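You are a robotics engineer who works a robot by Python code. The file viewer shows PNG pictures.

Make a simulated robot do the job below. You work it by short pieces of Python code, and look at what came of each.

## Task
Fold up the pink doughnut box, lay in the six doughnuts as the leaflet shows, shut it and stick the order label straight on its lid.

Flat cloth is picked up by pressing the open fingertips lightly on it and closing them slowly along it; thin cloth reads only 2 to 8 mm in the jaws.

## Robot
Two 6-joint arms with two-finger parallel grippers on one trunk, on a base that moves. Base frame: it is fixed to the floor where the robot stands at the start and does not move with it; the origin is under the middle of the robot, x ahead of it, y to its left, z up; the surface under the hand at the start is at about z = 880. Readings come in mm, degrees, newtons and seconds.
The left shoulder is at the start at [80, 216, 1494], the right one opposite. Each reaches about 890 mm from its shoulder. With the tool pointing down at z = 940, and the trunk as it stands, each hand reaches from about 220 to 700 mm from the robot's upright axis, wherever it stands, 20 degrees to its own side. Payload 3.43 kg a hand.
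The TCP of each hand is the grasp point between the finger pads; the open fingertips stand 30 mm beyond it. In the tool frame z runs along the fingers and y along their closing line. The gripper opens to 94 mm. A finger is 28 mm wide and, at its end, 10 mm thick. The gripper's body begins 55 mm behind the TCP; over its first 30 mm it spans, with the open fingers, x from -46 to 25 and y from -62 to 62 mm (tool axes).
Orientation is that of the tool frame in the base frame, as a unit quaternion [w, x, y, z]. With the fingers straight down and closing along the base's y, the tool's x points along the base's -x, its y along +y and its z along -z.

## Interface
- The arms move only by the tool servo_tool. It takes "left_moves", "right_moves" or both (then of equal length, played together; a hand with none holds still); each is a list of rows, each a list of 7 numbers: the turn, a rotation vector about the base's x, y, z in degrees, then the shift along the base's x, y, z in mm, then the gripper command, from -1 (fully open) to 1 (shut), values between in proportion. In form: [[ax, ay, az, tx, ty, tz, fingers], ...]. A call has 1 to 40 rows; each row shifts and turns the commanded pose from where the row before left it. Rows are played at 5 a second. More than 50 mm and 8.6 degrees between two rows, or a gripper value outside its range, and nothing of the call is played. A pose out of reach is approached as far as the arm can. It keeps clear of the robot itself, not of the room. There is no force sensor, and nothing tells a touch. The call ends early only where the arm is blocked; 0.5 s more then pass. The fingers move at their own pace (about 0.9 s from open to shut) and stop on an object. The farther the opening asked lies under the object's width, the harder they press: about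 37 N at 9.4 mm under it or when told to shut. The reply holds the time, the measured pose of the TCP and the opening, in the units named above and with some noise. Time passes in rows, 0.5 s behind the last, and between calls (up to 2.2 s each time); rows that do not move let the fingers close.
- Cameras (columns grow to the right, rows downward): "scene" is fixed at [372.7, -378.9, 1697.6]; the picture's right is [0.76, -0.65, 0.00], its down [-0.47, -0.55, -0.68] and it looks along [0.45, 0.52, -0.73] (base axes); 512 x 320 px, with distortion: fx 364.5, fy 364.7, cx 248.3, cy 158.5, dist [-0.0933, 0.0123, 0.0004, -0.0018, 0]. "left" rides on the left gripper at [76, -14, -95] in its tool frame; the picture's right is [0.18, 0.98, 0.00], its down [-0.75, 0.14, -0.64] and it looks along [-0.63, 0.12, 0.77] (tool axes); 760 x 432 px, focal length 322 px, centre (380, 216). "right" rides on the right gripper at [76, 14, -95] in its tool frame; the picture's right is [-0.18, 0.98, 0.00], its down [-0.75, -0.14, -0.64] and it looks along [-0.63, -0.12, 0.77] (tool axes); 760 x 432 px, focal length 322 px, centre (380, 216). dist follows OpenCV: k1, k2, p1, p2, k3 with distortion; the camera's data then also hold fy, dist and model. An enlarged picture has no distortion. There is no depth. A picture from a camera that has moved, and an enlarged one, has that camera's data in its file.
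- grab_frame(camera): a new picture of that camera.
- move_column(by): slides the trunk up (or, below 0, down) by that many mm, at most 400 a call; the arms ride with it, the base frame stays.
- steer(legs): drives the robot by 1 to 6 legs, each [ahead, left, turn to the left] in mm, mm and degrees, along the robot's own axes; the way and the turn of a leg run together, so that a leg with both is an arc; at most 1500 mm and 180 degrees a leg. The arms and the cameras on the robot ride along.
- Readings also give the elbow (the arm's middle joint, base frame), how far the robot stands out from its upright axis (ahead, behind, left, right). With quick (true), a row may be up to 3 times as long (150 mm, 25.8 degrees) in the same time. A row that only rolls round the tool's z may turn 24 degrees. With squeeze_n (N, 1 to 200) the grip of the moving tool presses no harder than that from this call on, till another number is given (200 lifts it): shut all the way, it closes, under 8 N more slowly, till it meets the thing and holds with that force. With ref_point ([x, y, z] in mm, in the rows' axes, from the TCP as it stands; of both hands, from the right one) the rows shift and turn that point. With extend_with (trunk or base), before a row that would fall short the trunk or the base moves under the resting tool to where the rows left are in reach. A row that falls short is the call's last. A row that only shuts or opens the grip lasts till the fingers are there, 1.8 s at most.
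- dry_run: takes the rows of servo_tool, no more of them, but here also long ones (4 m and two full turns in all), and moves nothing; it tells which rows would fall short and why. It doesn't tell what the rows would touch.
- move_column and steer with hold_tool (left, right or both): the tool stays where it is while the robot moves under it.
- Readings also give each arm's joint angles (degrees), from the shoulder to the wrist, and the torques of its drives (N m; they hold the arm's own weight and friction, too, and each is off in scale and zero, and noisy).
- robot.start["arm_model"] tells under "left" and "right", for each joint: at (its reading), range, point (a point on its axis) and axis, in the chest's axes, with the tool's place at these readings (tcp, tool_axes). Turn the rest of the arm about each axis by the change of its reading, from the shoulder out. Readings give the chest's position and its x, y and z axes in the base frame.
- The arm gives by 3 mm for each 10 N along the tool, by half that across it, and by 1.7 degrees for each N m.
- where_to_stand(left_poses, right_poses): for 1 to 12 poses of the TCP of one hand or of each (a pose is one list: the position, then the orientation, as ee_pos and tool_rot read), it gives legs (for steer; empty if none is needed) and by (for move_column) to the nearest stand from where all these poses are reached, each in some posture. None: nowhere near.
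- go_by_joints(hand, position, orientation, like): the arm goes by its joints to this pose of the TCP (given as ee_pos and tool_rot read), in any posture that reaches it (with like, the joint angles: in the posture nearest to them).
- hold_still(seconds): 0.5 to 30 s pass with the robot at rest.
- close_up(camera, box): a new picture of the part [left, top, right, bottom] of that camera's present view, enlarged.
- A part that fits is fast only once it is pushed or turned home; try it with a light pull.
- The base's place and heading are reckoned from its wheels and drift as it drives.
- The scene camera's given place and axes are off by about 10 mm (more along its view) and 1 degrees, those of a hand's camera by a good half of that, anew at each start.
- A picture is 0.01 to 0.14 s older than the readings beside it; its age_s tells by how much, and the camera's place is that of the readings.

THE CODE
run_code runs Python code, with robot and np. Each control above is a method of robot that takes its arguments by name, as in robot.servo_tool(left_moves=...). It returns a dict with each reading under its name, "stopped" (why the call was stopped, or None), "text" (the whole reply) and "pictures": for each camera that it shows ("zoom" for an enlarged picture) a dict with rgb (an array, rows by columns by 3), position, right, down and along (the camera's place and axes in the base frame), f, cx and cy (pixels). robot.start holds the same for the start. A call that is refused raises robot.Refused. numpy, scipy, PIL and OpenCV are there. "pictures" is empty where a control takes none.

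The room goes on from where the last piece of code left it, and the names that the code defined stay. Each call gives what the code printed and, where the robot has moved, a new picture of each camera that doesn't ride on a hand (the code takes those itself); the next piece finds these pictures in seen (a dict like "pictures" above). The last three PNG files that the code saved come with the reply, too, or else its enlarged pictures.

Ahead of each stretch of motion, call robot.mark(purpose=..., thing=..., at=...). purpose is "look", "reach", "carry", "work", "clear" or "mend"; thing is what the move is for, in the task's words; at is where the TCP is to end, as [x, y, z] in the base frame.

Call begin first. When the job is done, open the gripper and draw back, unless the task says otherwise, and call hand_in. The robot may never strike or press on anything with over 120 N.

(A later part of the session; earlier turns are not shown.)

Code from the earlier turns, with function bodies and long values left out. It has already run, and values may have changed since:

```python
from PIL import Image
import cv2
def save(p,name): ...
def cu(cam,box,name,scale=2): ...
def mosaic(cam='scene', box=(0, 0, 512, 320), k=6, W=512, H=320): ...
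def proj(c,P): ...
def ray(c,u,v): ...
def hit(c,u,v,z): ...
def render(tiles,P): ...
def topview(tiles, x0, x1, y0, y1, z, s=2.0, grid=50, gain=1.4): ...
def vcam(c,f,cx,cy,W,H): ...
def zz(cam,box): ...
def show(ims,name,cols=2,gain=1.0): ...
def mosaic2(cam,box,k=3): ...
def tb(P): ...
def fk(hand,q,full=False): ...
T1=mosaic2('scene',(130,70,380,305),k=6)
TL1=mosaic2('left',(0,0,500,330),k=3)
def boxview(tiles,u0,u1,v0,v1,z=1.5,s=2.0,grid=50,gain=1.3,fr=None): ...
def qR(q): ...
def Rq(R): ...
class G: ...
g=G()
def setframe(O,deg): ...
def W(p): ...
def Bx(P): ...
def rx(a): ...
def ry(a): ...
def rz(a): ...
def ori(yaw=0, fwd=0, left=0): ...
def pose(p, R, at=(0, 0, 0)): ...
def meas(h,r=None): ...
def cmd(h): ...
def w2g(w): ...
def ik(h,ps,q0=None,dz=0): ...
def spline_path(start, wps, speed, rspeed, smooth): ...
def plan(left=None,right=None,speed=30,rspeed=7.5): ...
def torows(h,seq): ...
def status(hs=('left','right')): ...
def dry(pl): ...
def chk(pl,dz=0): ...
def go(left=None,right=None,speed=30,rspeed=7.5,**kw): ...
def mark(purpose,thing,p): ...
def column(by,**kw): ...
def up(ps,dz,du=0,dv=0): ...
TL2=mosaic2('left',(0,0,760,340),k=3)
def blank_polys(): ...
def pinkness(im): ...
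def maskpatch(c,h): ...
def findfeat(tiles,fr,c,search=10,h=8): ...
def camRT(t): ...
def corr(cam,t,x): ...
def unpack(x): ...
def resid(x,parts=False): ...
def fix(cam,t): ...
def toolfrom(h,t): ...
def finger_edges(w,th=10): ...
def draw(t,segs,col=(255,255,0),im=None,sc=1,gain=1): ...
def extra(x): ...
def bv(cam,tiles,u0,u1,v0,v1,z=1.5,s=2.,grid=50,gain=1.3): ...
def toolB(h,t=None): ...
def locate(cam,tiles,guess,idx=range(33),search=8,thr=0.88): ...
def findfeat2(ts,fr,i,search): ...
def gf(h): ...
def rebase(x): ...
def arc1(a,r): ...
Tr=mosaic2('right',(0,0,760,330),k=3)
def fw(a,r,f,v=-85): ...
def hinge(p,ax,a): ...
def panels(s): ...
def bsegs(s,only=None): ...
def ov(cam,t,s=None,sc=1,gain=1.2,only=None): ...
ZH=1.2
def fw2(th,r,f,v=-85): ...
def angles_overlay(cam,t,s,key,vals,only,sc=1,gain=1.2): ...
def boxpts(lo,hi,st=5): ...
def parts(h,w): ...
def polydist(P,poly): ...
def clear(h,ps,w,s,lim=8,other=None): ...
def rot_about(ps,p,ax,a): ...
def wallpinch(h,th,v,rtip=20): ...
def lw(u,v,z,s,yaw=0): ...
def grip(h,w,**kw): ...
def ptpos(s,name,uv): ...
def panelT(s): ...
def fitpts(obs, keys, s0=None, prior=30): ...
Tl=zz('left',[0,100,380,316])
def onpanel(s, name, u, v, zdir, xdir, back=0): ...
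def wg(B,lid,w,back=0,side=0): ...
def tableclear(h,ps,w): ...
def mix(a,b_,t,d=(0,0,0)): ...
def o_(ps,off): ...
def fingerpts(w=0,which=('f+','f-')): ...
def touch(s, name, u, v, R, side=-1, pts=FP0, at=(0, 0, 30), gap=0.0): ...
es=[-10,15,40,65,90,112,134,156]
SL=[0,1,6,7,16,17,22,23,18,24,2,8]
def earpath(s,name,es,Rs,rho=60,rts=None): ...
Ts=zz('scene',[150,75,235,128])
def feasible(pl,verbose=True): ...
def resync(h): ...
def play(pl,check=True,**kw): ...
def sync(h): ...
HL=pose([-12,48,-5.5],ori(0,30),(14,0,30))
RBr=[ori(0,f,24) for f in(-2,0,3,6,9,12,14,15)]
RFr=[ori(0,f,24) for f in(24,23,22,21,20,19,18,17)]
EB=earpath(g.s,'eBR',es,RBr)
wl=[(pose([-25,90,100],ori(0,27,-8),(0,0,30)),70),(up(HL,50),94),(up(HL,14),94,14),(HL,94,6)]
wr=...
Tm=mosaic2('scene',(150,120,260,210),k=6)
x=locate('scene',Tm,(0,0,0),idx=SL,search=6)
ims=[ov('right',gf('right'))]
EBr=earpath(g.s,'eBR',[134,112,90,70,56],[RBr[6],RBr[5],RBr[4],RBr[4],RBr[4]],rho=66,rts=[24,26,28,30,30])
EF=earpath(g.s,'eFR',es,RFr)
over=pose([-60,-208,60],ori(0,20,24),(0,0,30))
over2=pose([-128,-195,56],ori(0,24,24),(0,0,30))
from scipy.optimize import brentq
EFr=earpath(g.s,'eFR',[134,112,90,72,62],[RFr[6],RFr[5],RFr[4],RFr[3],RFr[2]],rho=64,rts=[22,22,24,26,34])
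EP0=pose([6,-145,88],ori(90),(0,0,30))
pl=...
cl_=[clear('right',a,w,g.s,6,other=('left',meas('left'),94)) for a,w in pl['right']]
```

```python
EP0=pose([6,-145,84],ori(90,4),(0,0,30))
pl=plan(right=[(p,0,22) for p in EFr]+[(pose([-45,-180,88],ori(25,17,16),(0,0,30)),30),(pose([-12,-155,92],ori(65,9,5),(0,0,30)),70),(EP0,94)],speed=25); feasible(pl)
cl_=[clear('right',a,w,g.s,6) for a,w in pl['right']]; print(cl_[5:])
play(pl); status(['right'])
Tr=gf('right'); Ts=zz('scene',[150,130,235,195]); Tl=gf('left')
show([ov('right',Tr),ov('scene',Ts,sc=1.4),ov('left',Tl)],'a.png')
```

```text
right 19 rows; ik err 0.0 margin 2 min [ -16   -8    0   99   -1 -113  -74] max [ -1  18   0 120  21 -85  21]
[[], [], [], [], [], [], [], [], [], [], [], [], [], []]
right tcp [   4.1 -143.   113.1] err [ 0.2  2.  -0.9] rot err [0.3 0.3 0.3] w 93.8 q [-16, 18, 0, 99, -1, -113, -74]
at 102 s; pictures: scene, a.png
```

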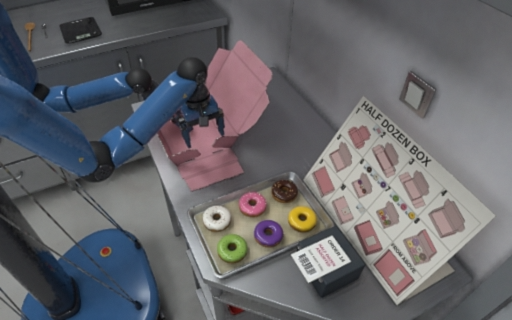

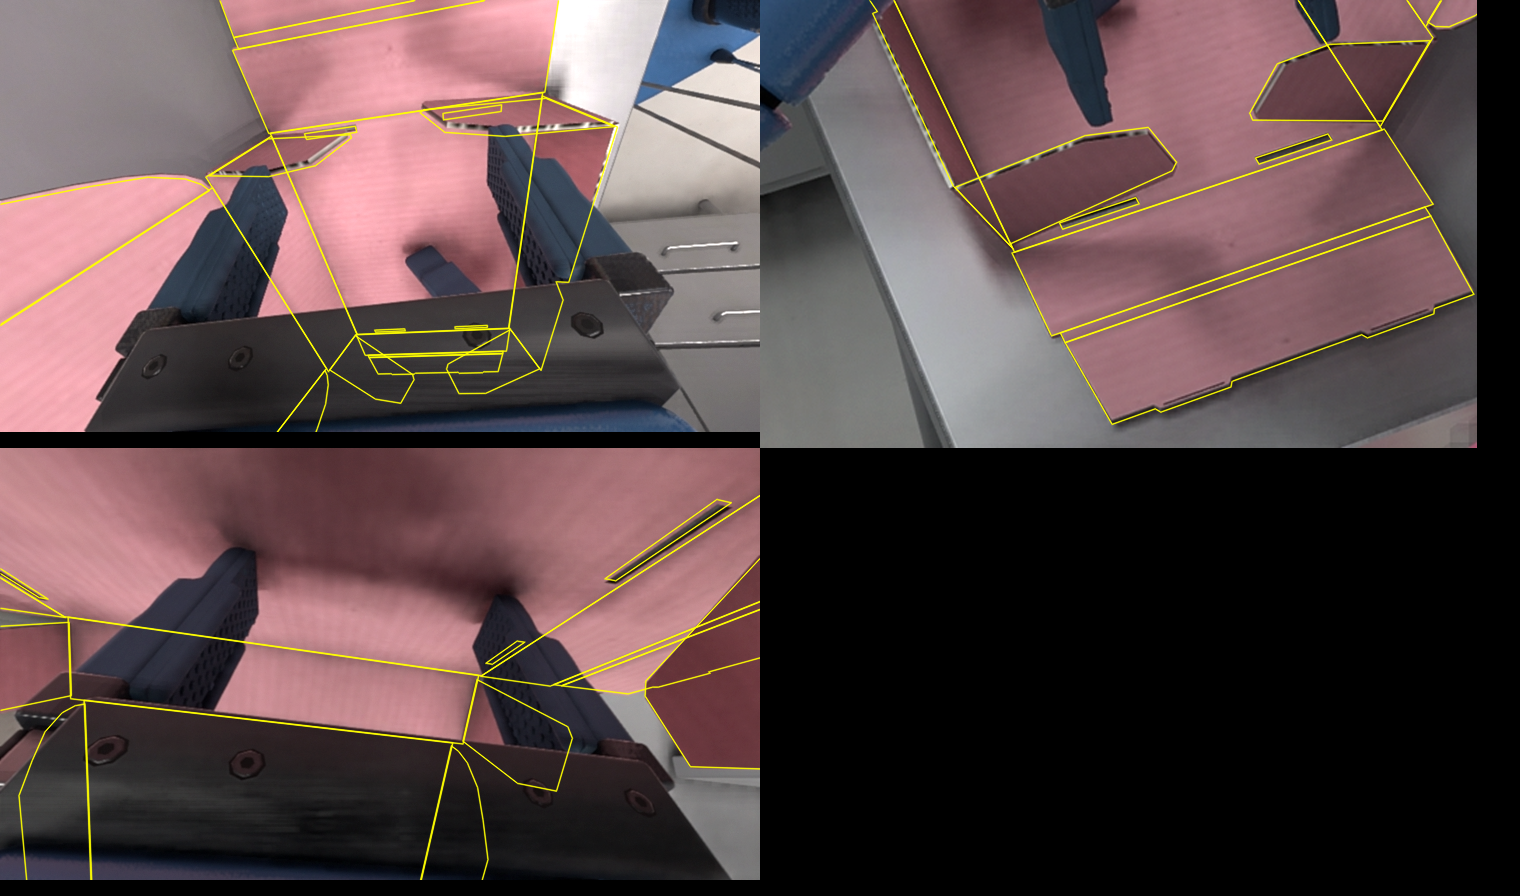

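```python
offR=np.array([-0.3,-1.8,0.5])
def earpress(t,extra=0):
    s={**g.s,'F':68+22.6*t,'B':58.5+32.1*t,'eFR':78+40*t,'eBR':80+38*t}; T=panelT(s); out=[]
    for nm,su,al in(('eFR',-1,63.5),('eBR',1,67.5)):
        A=np.linspace(40,85,181); r=np.interp(A,[0,60.5,85],[51,46.7,35]); P=(np.c_[su*(89.3+r),-(133+A),np.full_like(A,ZH),np.ones_like(A)]@T[nm].T)[:,:3]
        c=P[np.argmin(np.abs(A-al))]; m=np.abs(P[:,0]-c[0])<=4.5; out.append(np.array([c[0],c[1],P[m,2].max()]))
    a,b_=out; d=b_-a; w=min(np.hypot(d[0],d[2])-10,94); f=np.degrees(np.arctan2(d[2],d[0]))
    return pose((a+b_)/2+offR-[0,0,extra],ori(90,f),(0,0,30)),w,s
for t in np.linspace(0,1,6): ps,w,s=earpress(t); print((ps[0]+30*ps[1][:,2]).round(1),round(w,1))
seqR=[(up(earpress(0)[0],6),94),(earpress(0)[0],94)]+[earpress(t)[:2] for t in np.linspace(0,1,10)[1:]]
# the jaws answer later than the arm: give them one row's lead
ws=[w for p,w in seqR]; ws=ws[1:]+[ws[-1]]; ws[1]=min(ws[1],90.5)
seqR=[(p,w) for (p,_),w in zip(seqR,ws)]+[(earpress(1,2)[0],ws[-1]),(earpress(1,4)[0],ws[-1])]
mark('work','front and back walls of the box',seqR[-1][0][0])
play({'right':seqR}); status(['right']); print(g.r['right_joint torques'])
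g.s=earpress(1)[2]
Tr=gf('right'); Ts=zz('scene',[130,40,290,200]); Tl=gf('left')
show([ov('right',Tr),ov('scene',zz('scene',[150,130,235,195]),sc=1.4),ov('left',Tl),ov('scene',Ts,sc=1.4)],'a.png')
```

```text
[   3.  -147.3   70.5] 94
[   1.8 -138.4   67. ] 79.2
[   0.6 -129.5   62.8] 67.3
[  -0.5 -120.7   57.9] 58.7
[  -1.4 -112.2   52.6] 53.6
[  -2.1 -104.    47.4] 52.0
right tcp [  0.2 -98.2  87. ] err [ 1.7  5.9 13.5] rot err [ 0.5 -0.6  0.4] w 49.6 q [-21, 21, 0, 89, 1, -110, -69]
[3.7, 2.75, 1.51, -2.37, -1.36, -0.36, 0.15]
at 105 s; pictures: scene, a.png
```

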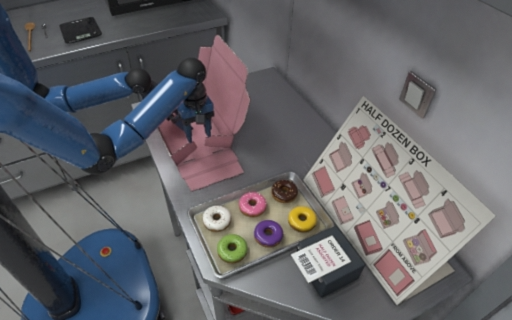

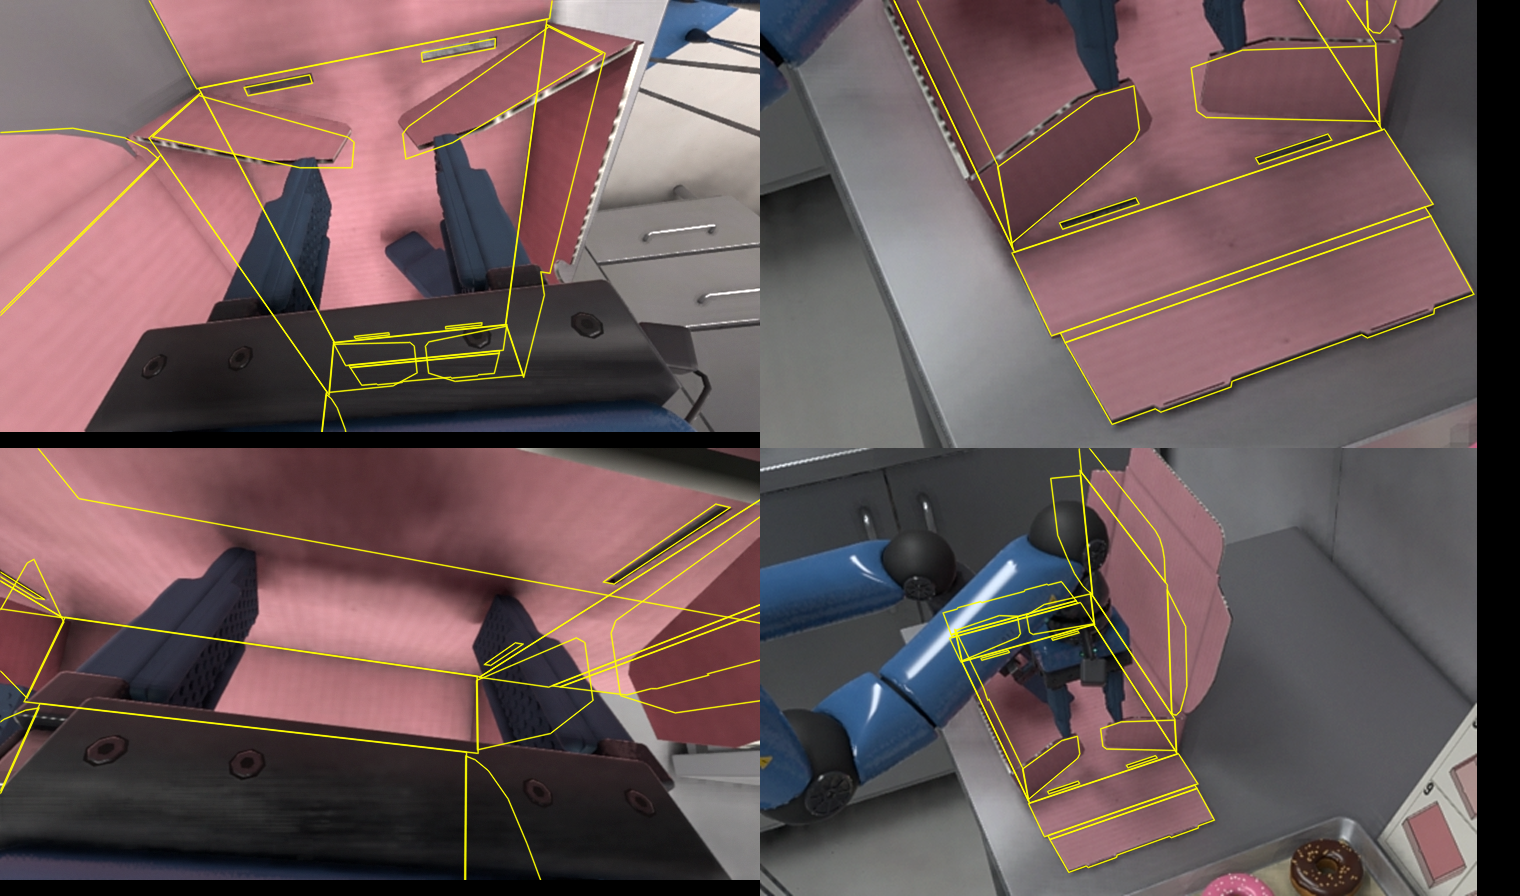

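```python
Ts2=zz('scene',[150,130,235,195])
s=fitpts([('right',Tr,1,[('F',(-142,-133.5),(641,43)),('B',(142.5,-133.5),(130,137)),('eFR',(-96.5,-218),(399,122)),('eBR',(96.5,-218),(352,126)),('eBR',(124.3,-218),(333,160))]),
 ('scene',Ts2,1.4,[('F',(-142,-133.5),(968-760,179)),('B',(142.5,-133.5),(1402-760,38)),('eFR',(-124.3,-218),(1131-760,79)),('eFR',(-96.5,-218),(1152-760,120)),('eBR',(124.3,-218),(1211-760,53)),('eBR',(96.5,-218),(1202-760,104))])],['F','B','eFR','eBR'])
m=meas('right'); w=g.r['right_gripper_width']; T=panelT(s)
for nm,su,sy in(('eFR',-1,1),('eBR',1,-1)):
    for y in (w/2,w/2+10):
        p=m[0]+m[1]@[0,sy*y,30]; l=np.linalg.inv(T[nm])@np.r_[p,1]; print(nm,p.round(1),'r',round(abs(l[0])-89.3,1),'along',round(-l[1]-133,1),'off',round(l[2]-ZH,1))
```

```text
{'F': 75.7, 'B': 76.53, 'eFR': 106.05, 'eBR': 105.83} res [ 0.8  0.6 -3.1  1.9 -1.2  0.6 -1.1  1.9 -0.6 -0.1 -0.1 -0.6 -0.1 -0.4  0.4  0.3  0.1 -0.7 -0.6  1.9 -0.5  0.5]
eFR [-24.8 -98.1  57.2] r 38.3 along 83.0 off 12.5
eFR [-34.8 -98.1  57.2] r 40.8 along 73.7 off 15.1
eBR [ 24.8 -97.7  56.8] r 39.0 along 82.4 off 13.3
eBR [ 34.8 -97.7  56.7] r 41.2 along 73.1 off 16.0
at 105 s; pictures: 569_zoom.png
```

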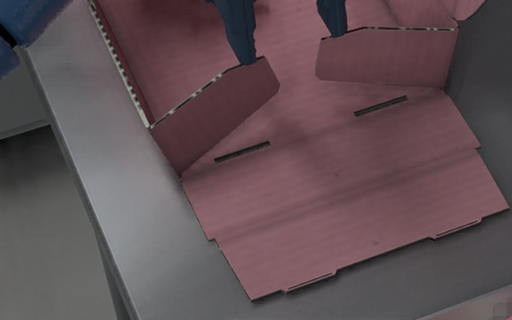

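```python
show([zz('right',[255,120,385,194]),zz('right',[390,100,520,174]),cv2.resize(np.asarray(zz('scene',[178,132,218,160])['rgb']),None,fx=1.4,fy=1.4,interpolation=cv2.INTER_CUBIC)],'a.png',gain=1.5)
```

```text
at 105 s; pictures: a.png
```

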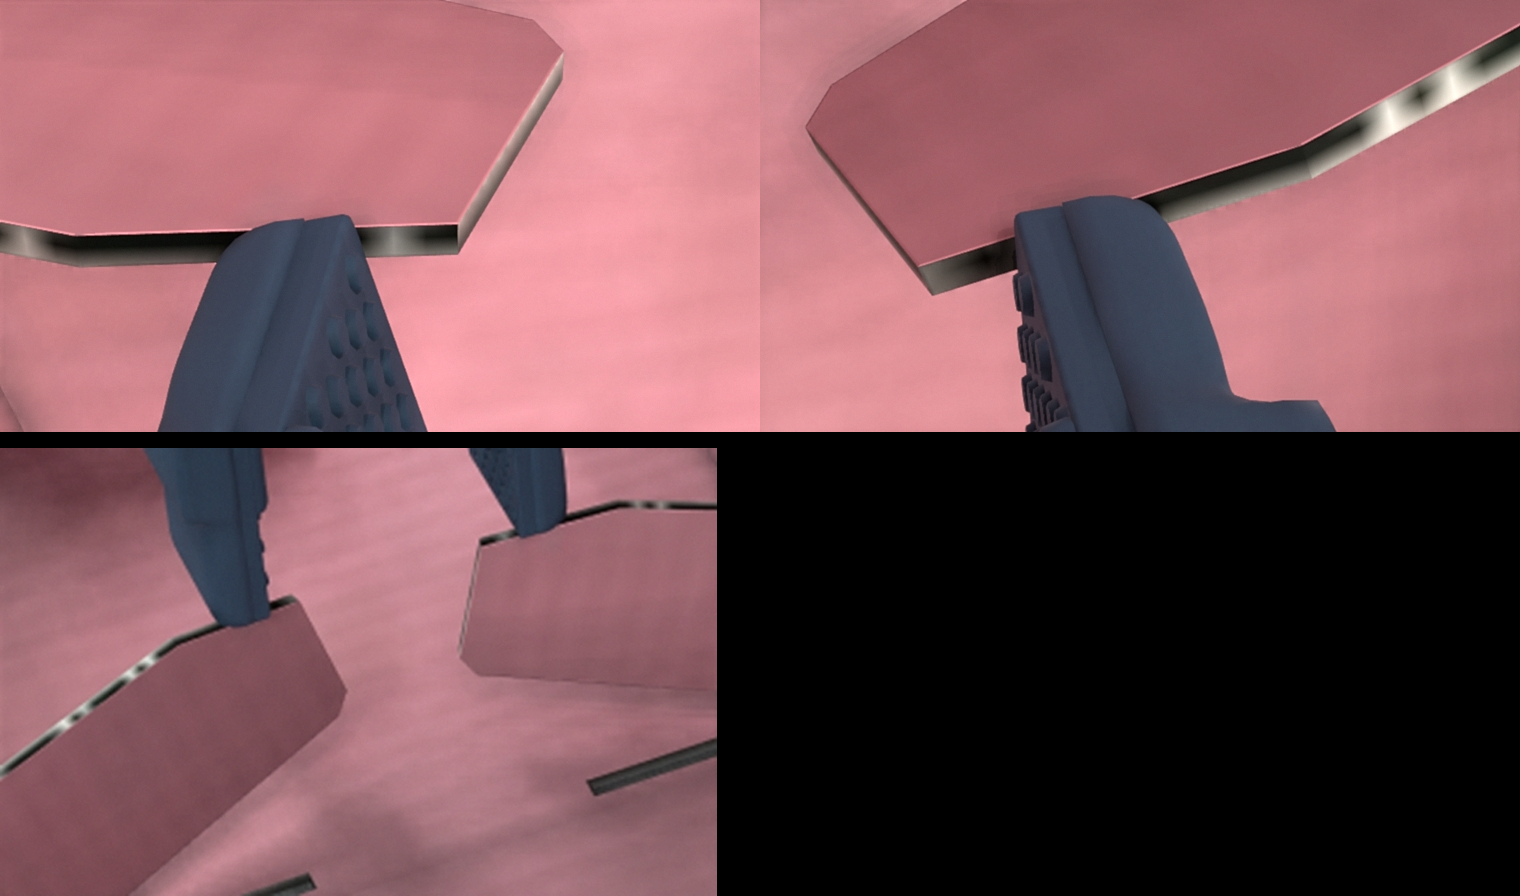

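```python
c=cmd('right')
seqR=[(pose([-1.8,v,z],ori(90,0),(0,0,30)),w) for v,z,w in[(-103.5,47,46),(-103,47,42),(-102.5,46,38),(-102,44,34),(-101.5,42,30.5),(-101,40,27),(-101,38.5,23.5),(-101,37.5,23.5),(-101,37.5,23.5)]]
play({'right':seqR}); status(['right']); print(g.r['right_joint torques'])
g.s.update(F=90,B=90,eFR=105,eBR=105)
Tr=gf('right'); Ts2=zz('scene',[150,130,235,195])
show([ov('right',Tr),ov('scene',Ts2,sc=1.4),zz('right',[290,100,480,208]),ov('left',gf('left'))],'a.png')
```

```text
right tcp [ -0.6 -98.5  71.4] err [1.2 2.5 3.9] rot err [ 0.2 -0.5  0.1] w 22.8 q [-21, 20, 0, 88, 0, -108, -68]
[1.85, 7.55, 1.62, 6.49, 0.27, -1.13, 0.11]
at 107 s; pictures: scene, a.png
```

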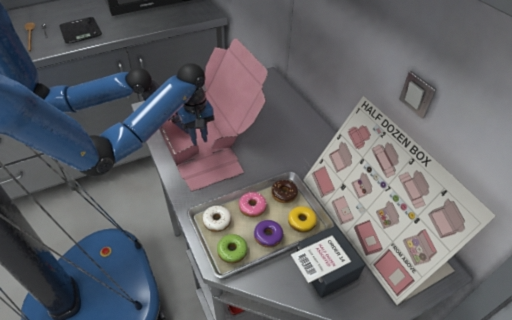

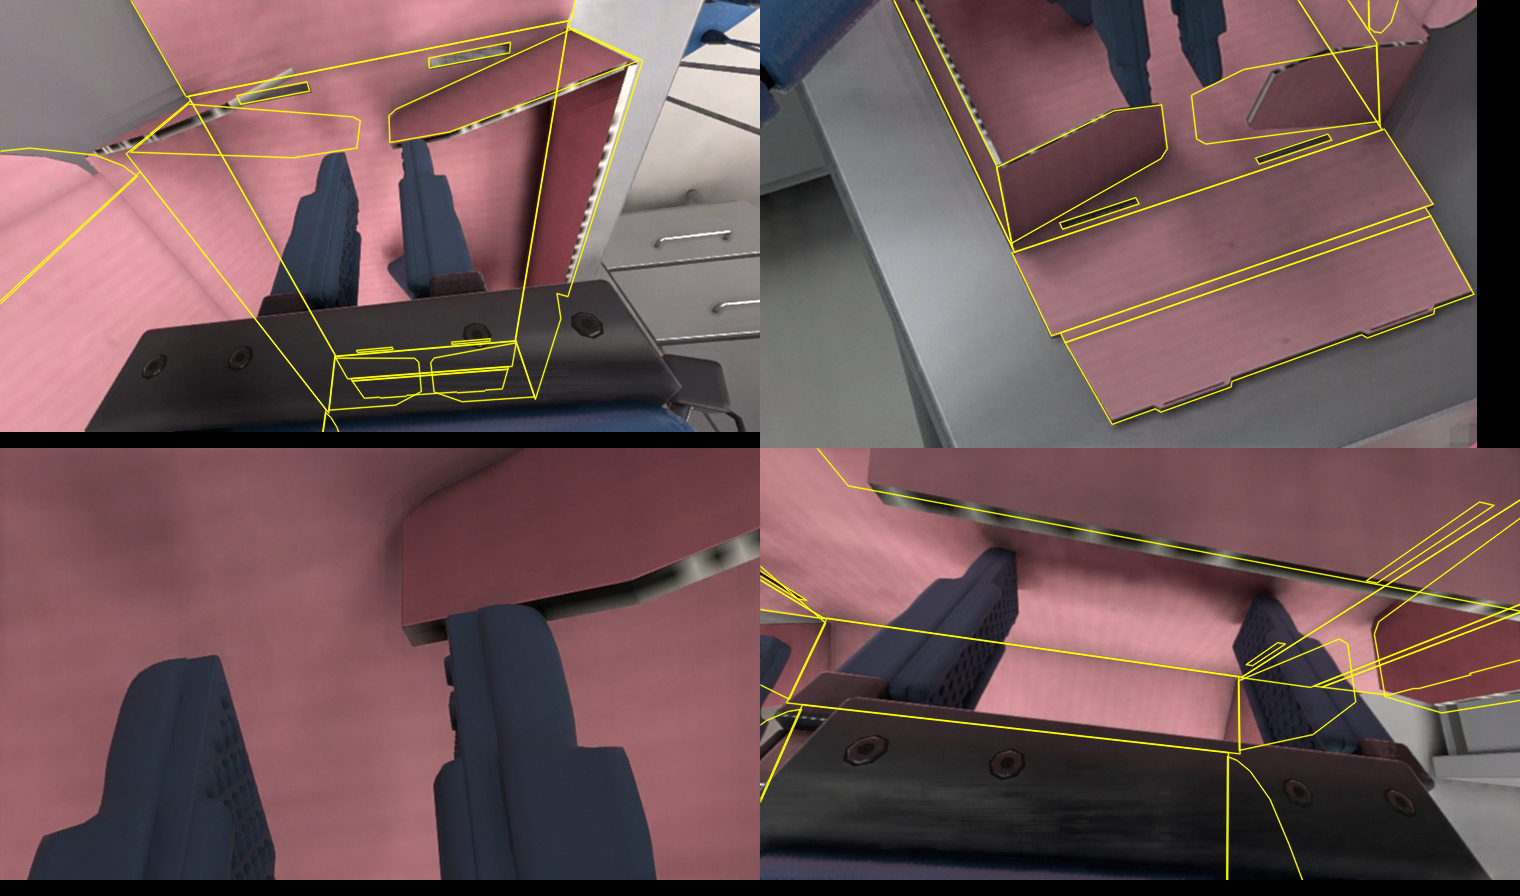

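```python
g.s.update(F=68.5,B=60,eFR=79,eBR=80)
EP0=pose([4.5,-150.5,79],ori(90,3.5),(0,0,30))
mark('mend','right ears of the box',EP0[0])
seqR=[(pose([u,v,z],ori(90,f),(0,0,30)),w) for u,v,z,f,w in[(-2,-103,44,0,30),(-2,-107,51,0,40),(-2,-112,58,0,52),(-2,-118,66,1,64),(-1,-124,75,3,76),(1,-132,82,4,88),(3,-142,82,4,94)]]+[(EP0,94)]
play({'right':seqR}); status(['right'])
Tr=gf('right'); Ts2=zz('scene',[150,130,235,195])
show([ov('right',Tr),ov('scene',Ts2,sc=1.4),ov('right',zz('right',[190,90,380,198])),ov('right',zz('right',[400,70,640,206]))],'a.png')
```

```text
right tcp [   2.9 -151.6  110.1] err [ 0.3 -1.1  1.1] rot err [ 0.  -0.   0.1] w 93.3 q [-15, 18, 0, 98, -1, -113, -74]
at 109 s; pictures: scene, a.png
```

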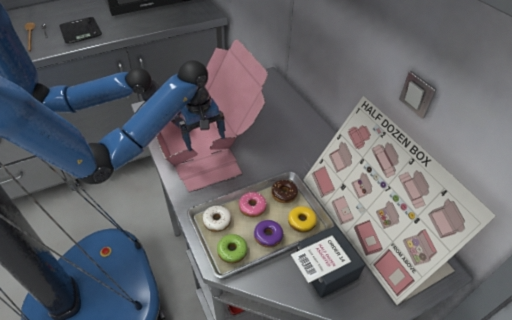

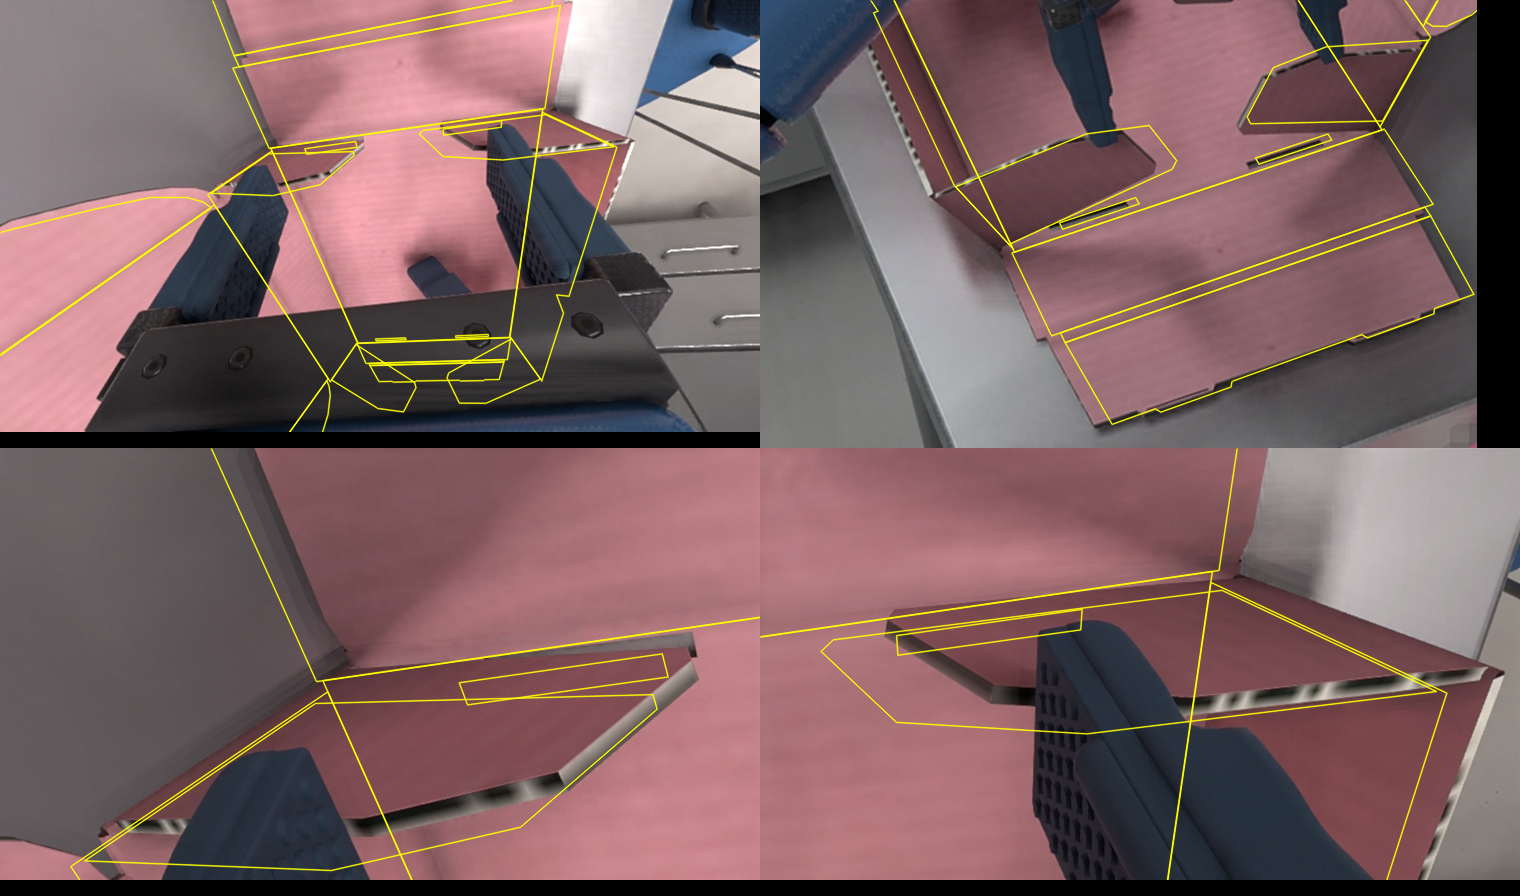

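```python
za=zz('right',[190,90,380,198]); zb=zz('right',[400,70,640,206])
s=fitpts([('right',za,1,[('B',(142.5,-133.5),(104,830-448)),('eBR',(136,-193.5),(363,826-448)),('eBR',(124.3,-218),(561,778-448)),('eBR',(96.5,-218),(697,668-448))]),
 ('right',zb,1,[('F',(-142,-133.5),(1502-760,672-448)),('eFR',(-124.3,-218),(992-760,693-448)),('eFR',(-96.5,-218),(886-760,628-448)),('sR',(-90.5,-137),(1241-760,572-448))]),
 ('scene',Ts2,1.4,[('F',(-142,-133.5),(932-760,195)),('B',(142.5,-133.5),(1425-760,47)),('eFR',(-96.5,-218),(1155-760,164)),('eBR',(124.3,-218),(1266-760,76)),('eBR',(96.5,-218),(1239-760,124)),('iR',(-83.6,-246.8,1),(1094-760,425)),('iR',(83.6,-246.8,1),(1456-760,298)),('sR',(-90.5,-189.5,1),(1037-760,339))]),
 ('right',Tr,1,[('base',(-89.3,-135.7),(553,108))])],['u','v','yaw','F','B','eFR','eBR'])
Tm=mosaic2('scene',(150,120,260,210),k=6); x=locate('scene',Tm,(s['u'],s['v'],s['yaw']),idx=SL,search=5)
print(g.r['left_joint torques']); status()
```

```text
{'u': -1.98, 'v': -1.52, 'yaw': -1.38, 'F': 62.85, 'B': 60.46, 'eFR': 75.79, 'eBR': 78.4} res [-2.2  1.6 -0.2  1.  -0.5  0.9 -0.6  0.5  0.9  2.   0.4  0.6  0.1  0.1  1.5 -1.7 -0.1 -0.3 -0.8 -0.4  0.9  0.6 -0.4  1.4  0.1  1.8 -0.2  1.4  2.1  2.7 -0.3
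 -0.3 -0.7  0.3]
scene 6 pose [-2.7  -0.91 -1.01] med 0.10611391245023327
[-0.74, 3.41, 1.29, 2.1, 0.45, -0.58, 0.07]
left tcp [-16.   47.4  36.4] err [-1.1 -0.6  8.9] rot err [ 0.  -0.7 -0.5] w 93.6 q [-19, -2, 0, 105, -10, -74, 19]
right tcp [   2.9 -151.6  110.1] err [ 0.3 -1.1  1.1] rot err [ 0.  -0.   0.1] w 93.3 q [-15, 18, 0, 98, -1, -113, -74]
at 109 s; pictures: 588_zoom.png, 589_zoom.png, 590_zoom.png
```

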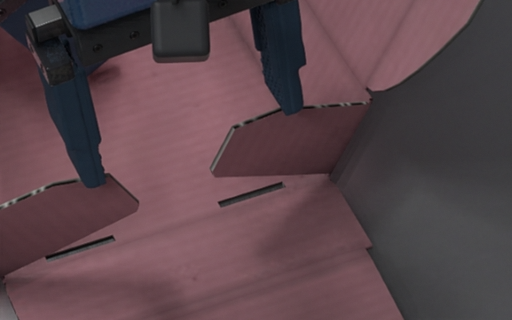

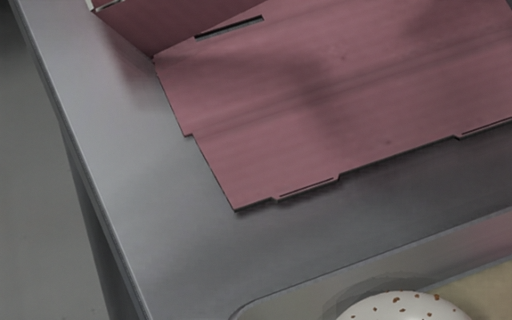

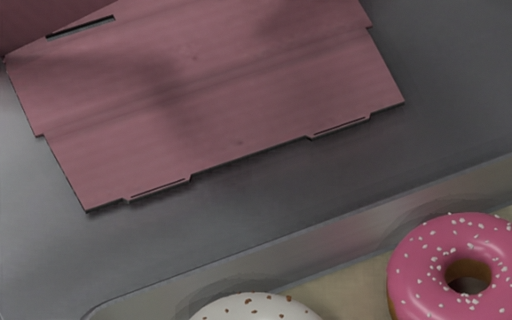

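```python
rebase(x); g.s.update(F=63,B=60.3,eFR=76.5,eBR=79)
offR=np.array([-0.4,0.0,-0.3])
def contacts(F,B,eF,eB,al=(63.5,65.5)):
    s={**g.s,'F':F,'B':B,'eFR':eF,'eBR':eB}; T=panelT(s); o=[]
    for nm,su,a in(('eFR',-1,al[0]),('eBR',1,al[1])):
        r=np.interp(a,[0,60.5,85],[51,46.7,35]); o.append((T[nm]@[su*(89.3+r),-(133+a),ZH,1])[:3])
    return o[0],o[1],s
def cpose(a,b_,dz=0,dv=-3):
    d=b_-a; f=np.degrees(np.arctan2(d[2],d[0])); return pose((a+b_)/2+offR+[0,dv,dz],ori(90,f),(0,0,30)),np.hypot(d[0],d[2])-16
st=lambda t:contacts(63+(82-63)*t,60.3+(82-60.3)*t,76.5+13.5*t,79+11*t)
w0=cpose(*st(0)[:2])[1]; w1=cpose(*st(1)[:2])[1]; print(w0,w1)
n=int((min(w0,94)-w1)//3.5); wsq=np.linspace(min(w0,94),w1,n+1)
ph1=[]
for w in wsq:
    t=brentq(lambda t:cpose(*st(t)[:2])[1]-w,-0.2,1.2); ph1.append((cpose(*st(t)[:2],dz=-0.5)[0],w))
ph2=[]
for th in (84,86,88,89.5,90.7):
    e=brentq(lambda e:cpose(*contacts(th,th,e,e)[:2])[1]-w1,90,140); ph2.append((cpose(*contacts(th,th,e,e)[:2],dz=-0.5)[0],w1)); print(th,e,(ph2[-1][0][0]).round(1))
print([( (p[0]+30*p[1][:,2]).round(0).tolist(),round(w)) for p,w in ph1])
mark('work','front and back walls of the box',ph2[-1][0][0])
play({'right':[(up(ph1[0][0],4),94),(ph1[0][0],94),(up(ph1[0][0],-1.5),94)]+ph1[1:]}); status(['right']); print(g.r['right_joint torques'])
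g.s=st(1)[2]
Tr=gf('right'); Ts2=zz('scene',[150,130,235,195])
show([ov('right',Tr),ov('scene',Ts2,sc=1.4),zz('right',[270,100,500,230])],'a.png')
```

```text
94.25797548298729 47.3260063523832
84 103.70236179612883 [  -1.1 -120.7   81.5]
86 109.19962183127537 [  -1.  -114.8   79.3]
88 113.30097978095976 [  -0.9 -110.5   77.2]
89.5 115.87543610988585 [  -0.9 -107.9   75.7]
90.7 117.7192219347346 [  -0.8 -106.    74.5]
[([-0.0, -150.0, 70.0], 94), ([-0.0, -149.0, 69.0], 90), ([-0.0, -148.0, 68.0], 87), ([-0.0, -147.0, 67.0], 83), ([-1.0, -146.0, 66.0], 80), ([-1.0, -145.0, 65.0], 76), ([-1.0, -144.0, 64.0], 72), ([-1.0, -143.0, 63.0], 69), ([-1.0, -142.0, 62.0], 65), ([-1.0, -141.0, 60.0], 62), ([-1.0, -140.0, 59.0], 58), ([-1.0, -138.0, 57.0], 55), ([-1.0, -137.0, 56.0], 51), ([-1.0, -136.0, 54.0], 47)]
right tcp [  -3.4 -134.1   90.9] err [-2.3  1.9  7.1] rot err [ 0.2 -0.   0.2] w 46.0 q [-17, 18, 0, 94, 0, -113, -71]
[1.18, 7.82, 1.62, 4.54, 0.04, 1.04, 0.17]
at 114 s; pictures: scene, a.png
```

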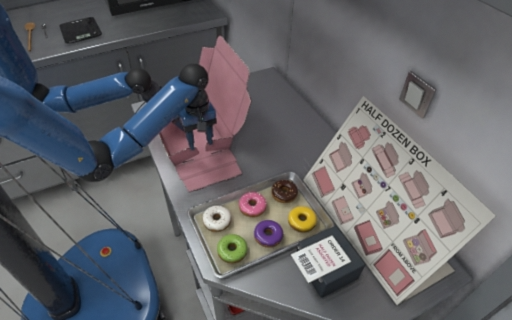

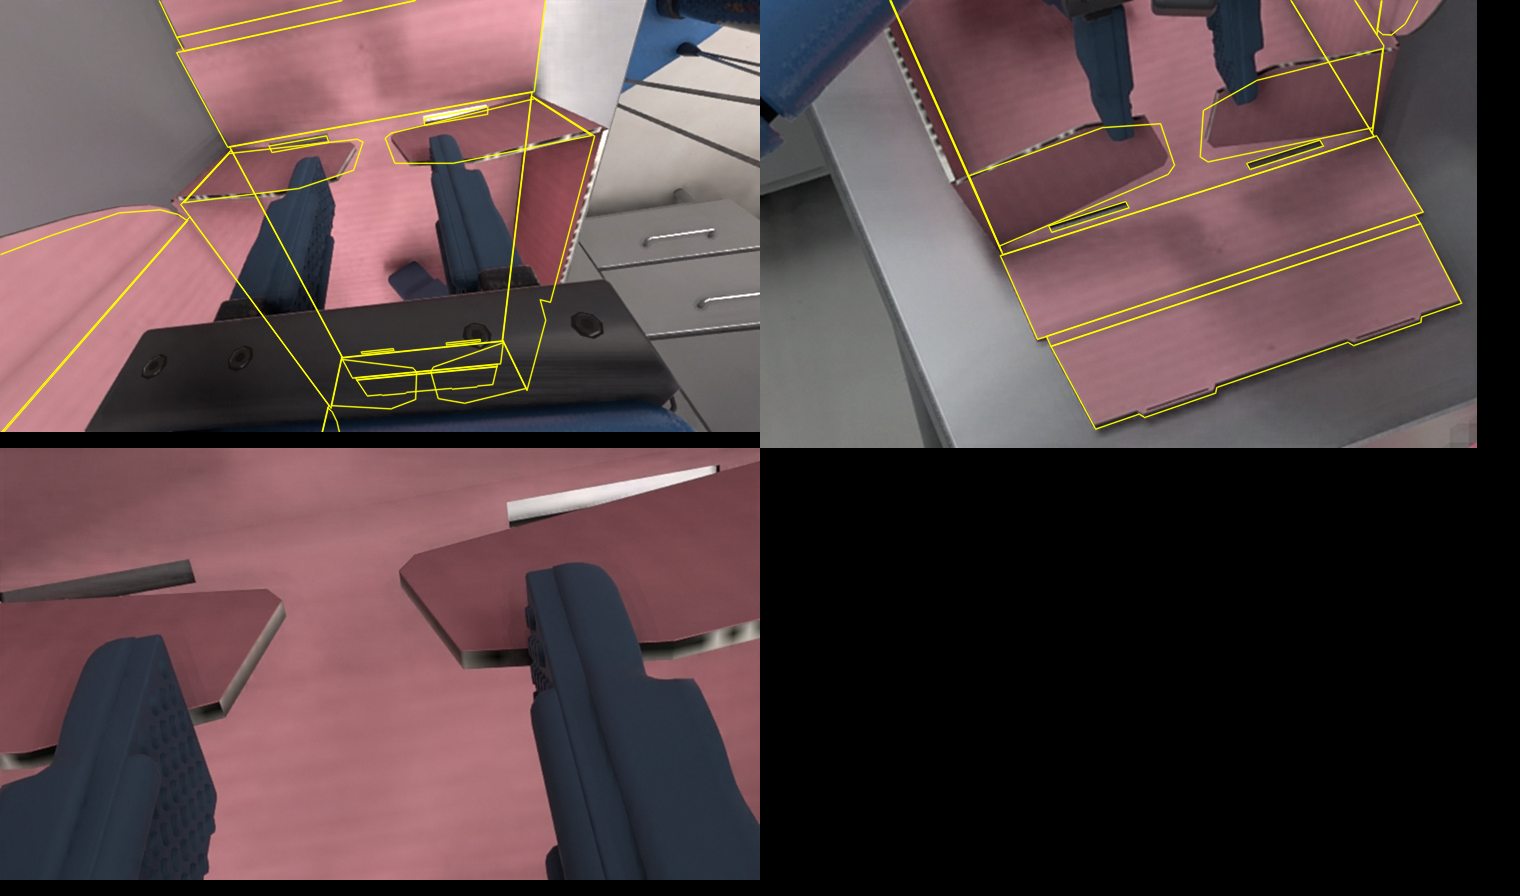

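```python
AL=(69,69); offR=np.array([0.3,-1.2,1.2])
ph2=[]
for e,w in((92,42.6),(97,42.6),(102,39.2),(107,39.2),(111,39.2),(115.5,39.2)):
    th=brentq(lambda th:cpose(*contacts(th,th,e,e,AL)[:2])[1]-w,60,100); th=min(th,90.7); ph2.append((cpose(*contacts(th,th,e,e,AL)[:2],dz=-4,dv=-1)[0],w)); print(e,round(th,1),(ph2[-1][0][0]).round(1))
ph2+=[(up(ph2[-1][0],-2),39.2)]
play({'right':ph2}); status(['right']); print(g.r['right_joint torques'])
g.s=contacts(90,90,115,115)[2]
Tr=gf('right'); Ts2=zz('scene',[150,130,235,195])
show([ov('right',Tr),ov('scene',Ts2,sc=1.4),zz('right',[270,100,500,230]),ov('left',gf('left'))],'a.png')
```

```text
92 79.5 [   0.3 -132.8   82.9]
97 80.0 [   0.3 -126.8   82.3]
102 82.9 [   0.3 -120.9   79.1]
107 84.6 [   0.3 -115.    77. ]
111 86.5 [   0.3 -110.5   74.9]
115.5 89.2 [   0.3 -105.5   71.9]
right tcp [  -1.3 -101.1   76. ] err [-1.6  4.4  6.1] rot err [0.5 0.1 0.3] w 37.1 q [-21, 19, 0, 90, 0, -109, -68]
[3.45, 7.61, 1.59, 4.13, -0.94, 0.03, 0.11]
at 115 s; pictures: scene, a.png
```

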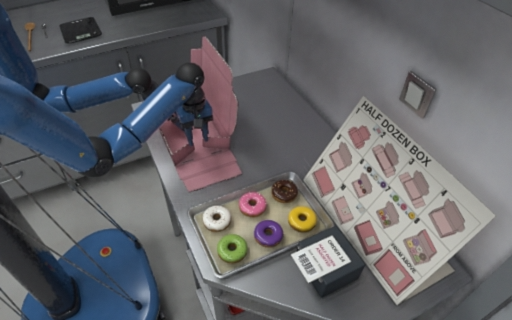

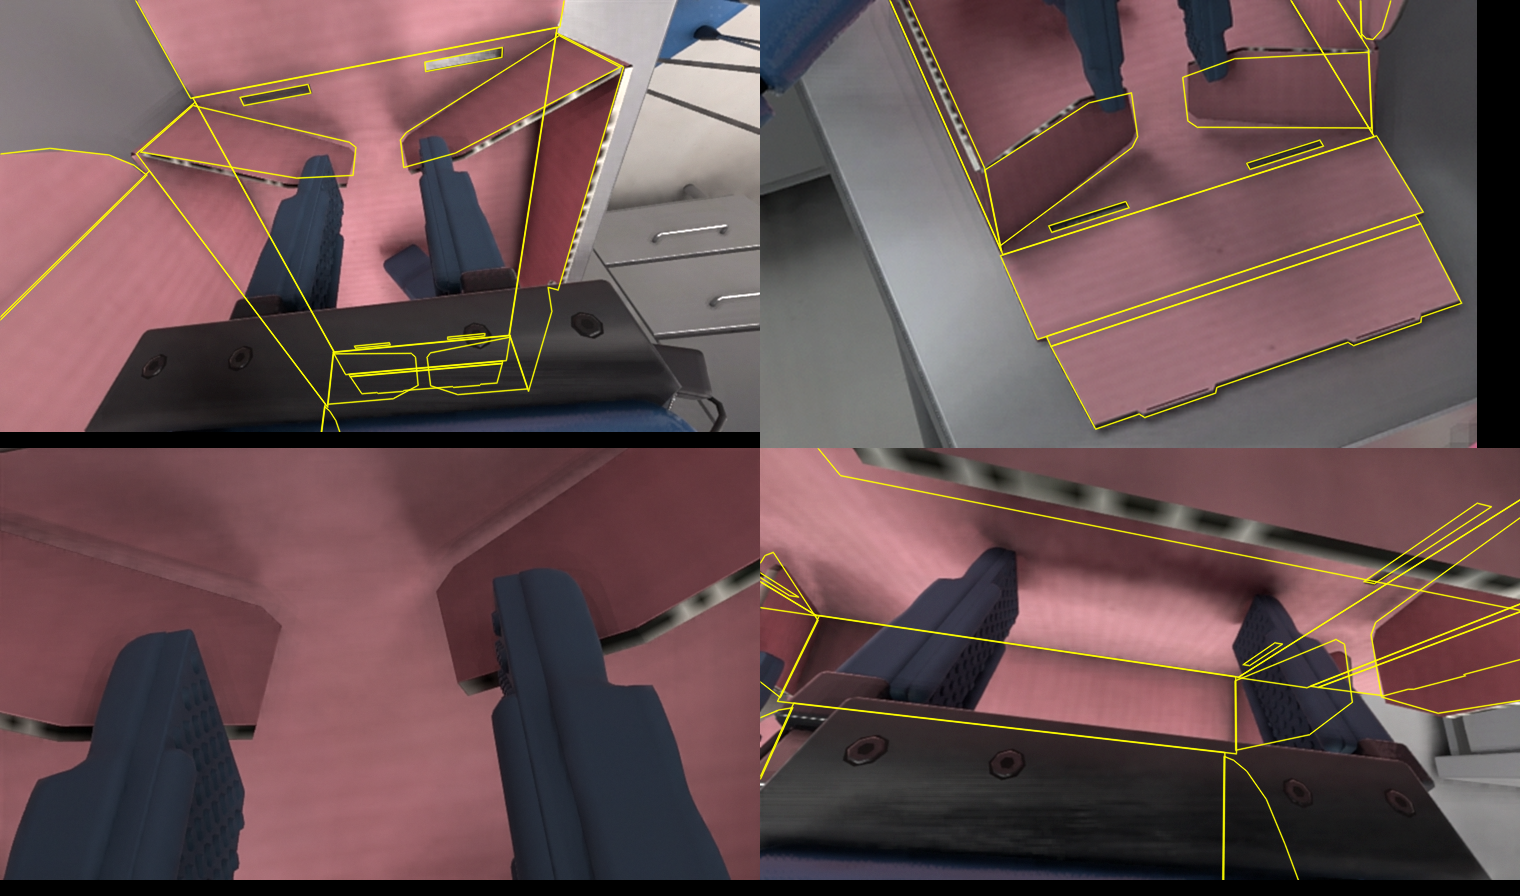

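```python
c=cmd('right'); play({'right':[(up(c,-0.5,-0.5,1),35.4),(up(c,-1,-0.5,2),35.4),(up(c,-1,-0.5,2),35.4)]}); status(); print(g.r['right_joint torques'])
Tr=gf('right'); Ts2=zz('scene',[150,130,235,195])
show([ov('right',Tr),ov('scene',Ts2,sc=1.4),ov('left',gf('left')),ov('scene',zz('scene',[130,20,290,200]),sc=1.4)],'a.png')
# left table edge in the box frame
for t_,nm in((T1,'scene'),):
    pass
print((g.O-g.TO)@g.TB,g.deg)
Image.fromarray(bv('left',TL1+TL2,-60,130,150,290,z=0,s=5,grid=10,gain=1.0)).save('b.png')
```

```text
left tcp [-14.2  48.1  36.4] err [-1.1 -0.6  8.9] rot err [ 0.1 -0.6 -0.5] w 93.7 q [-20, -2, 0, 105, -10, -74, 19]
right tcp [  -1.6 -101.1   74.4] err [-1.4  2.4  5.5] rot err [ 0.6 -0.   0.1] w 33.8 q [-21, 19, 0, 90, 0, -109, -68]
[2.64, 8.51, 1.41, 5.16, -1.18, 0.12, 0.19]
[-2.5  47.12  0.  ] -15.783300707242185
at 117 s; pictures: scene, a.png, b.png
```

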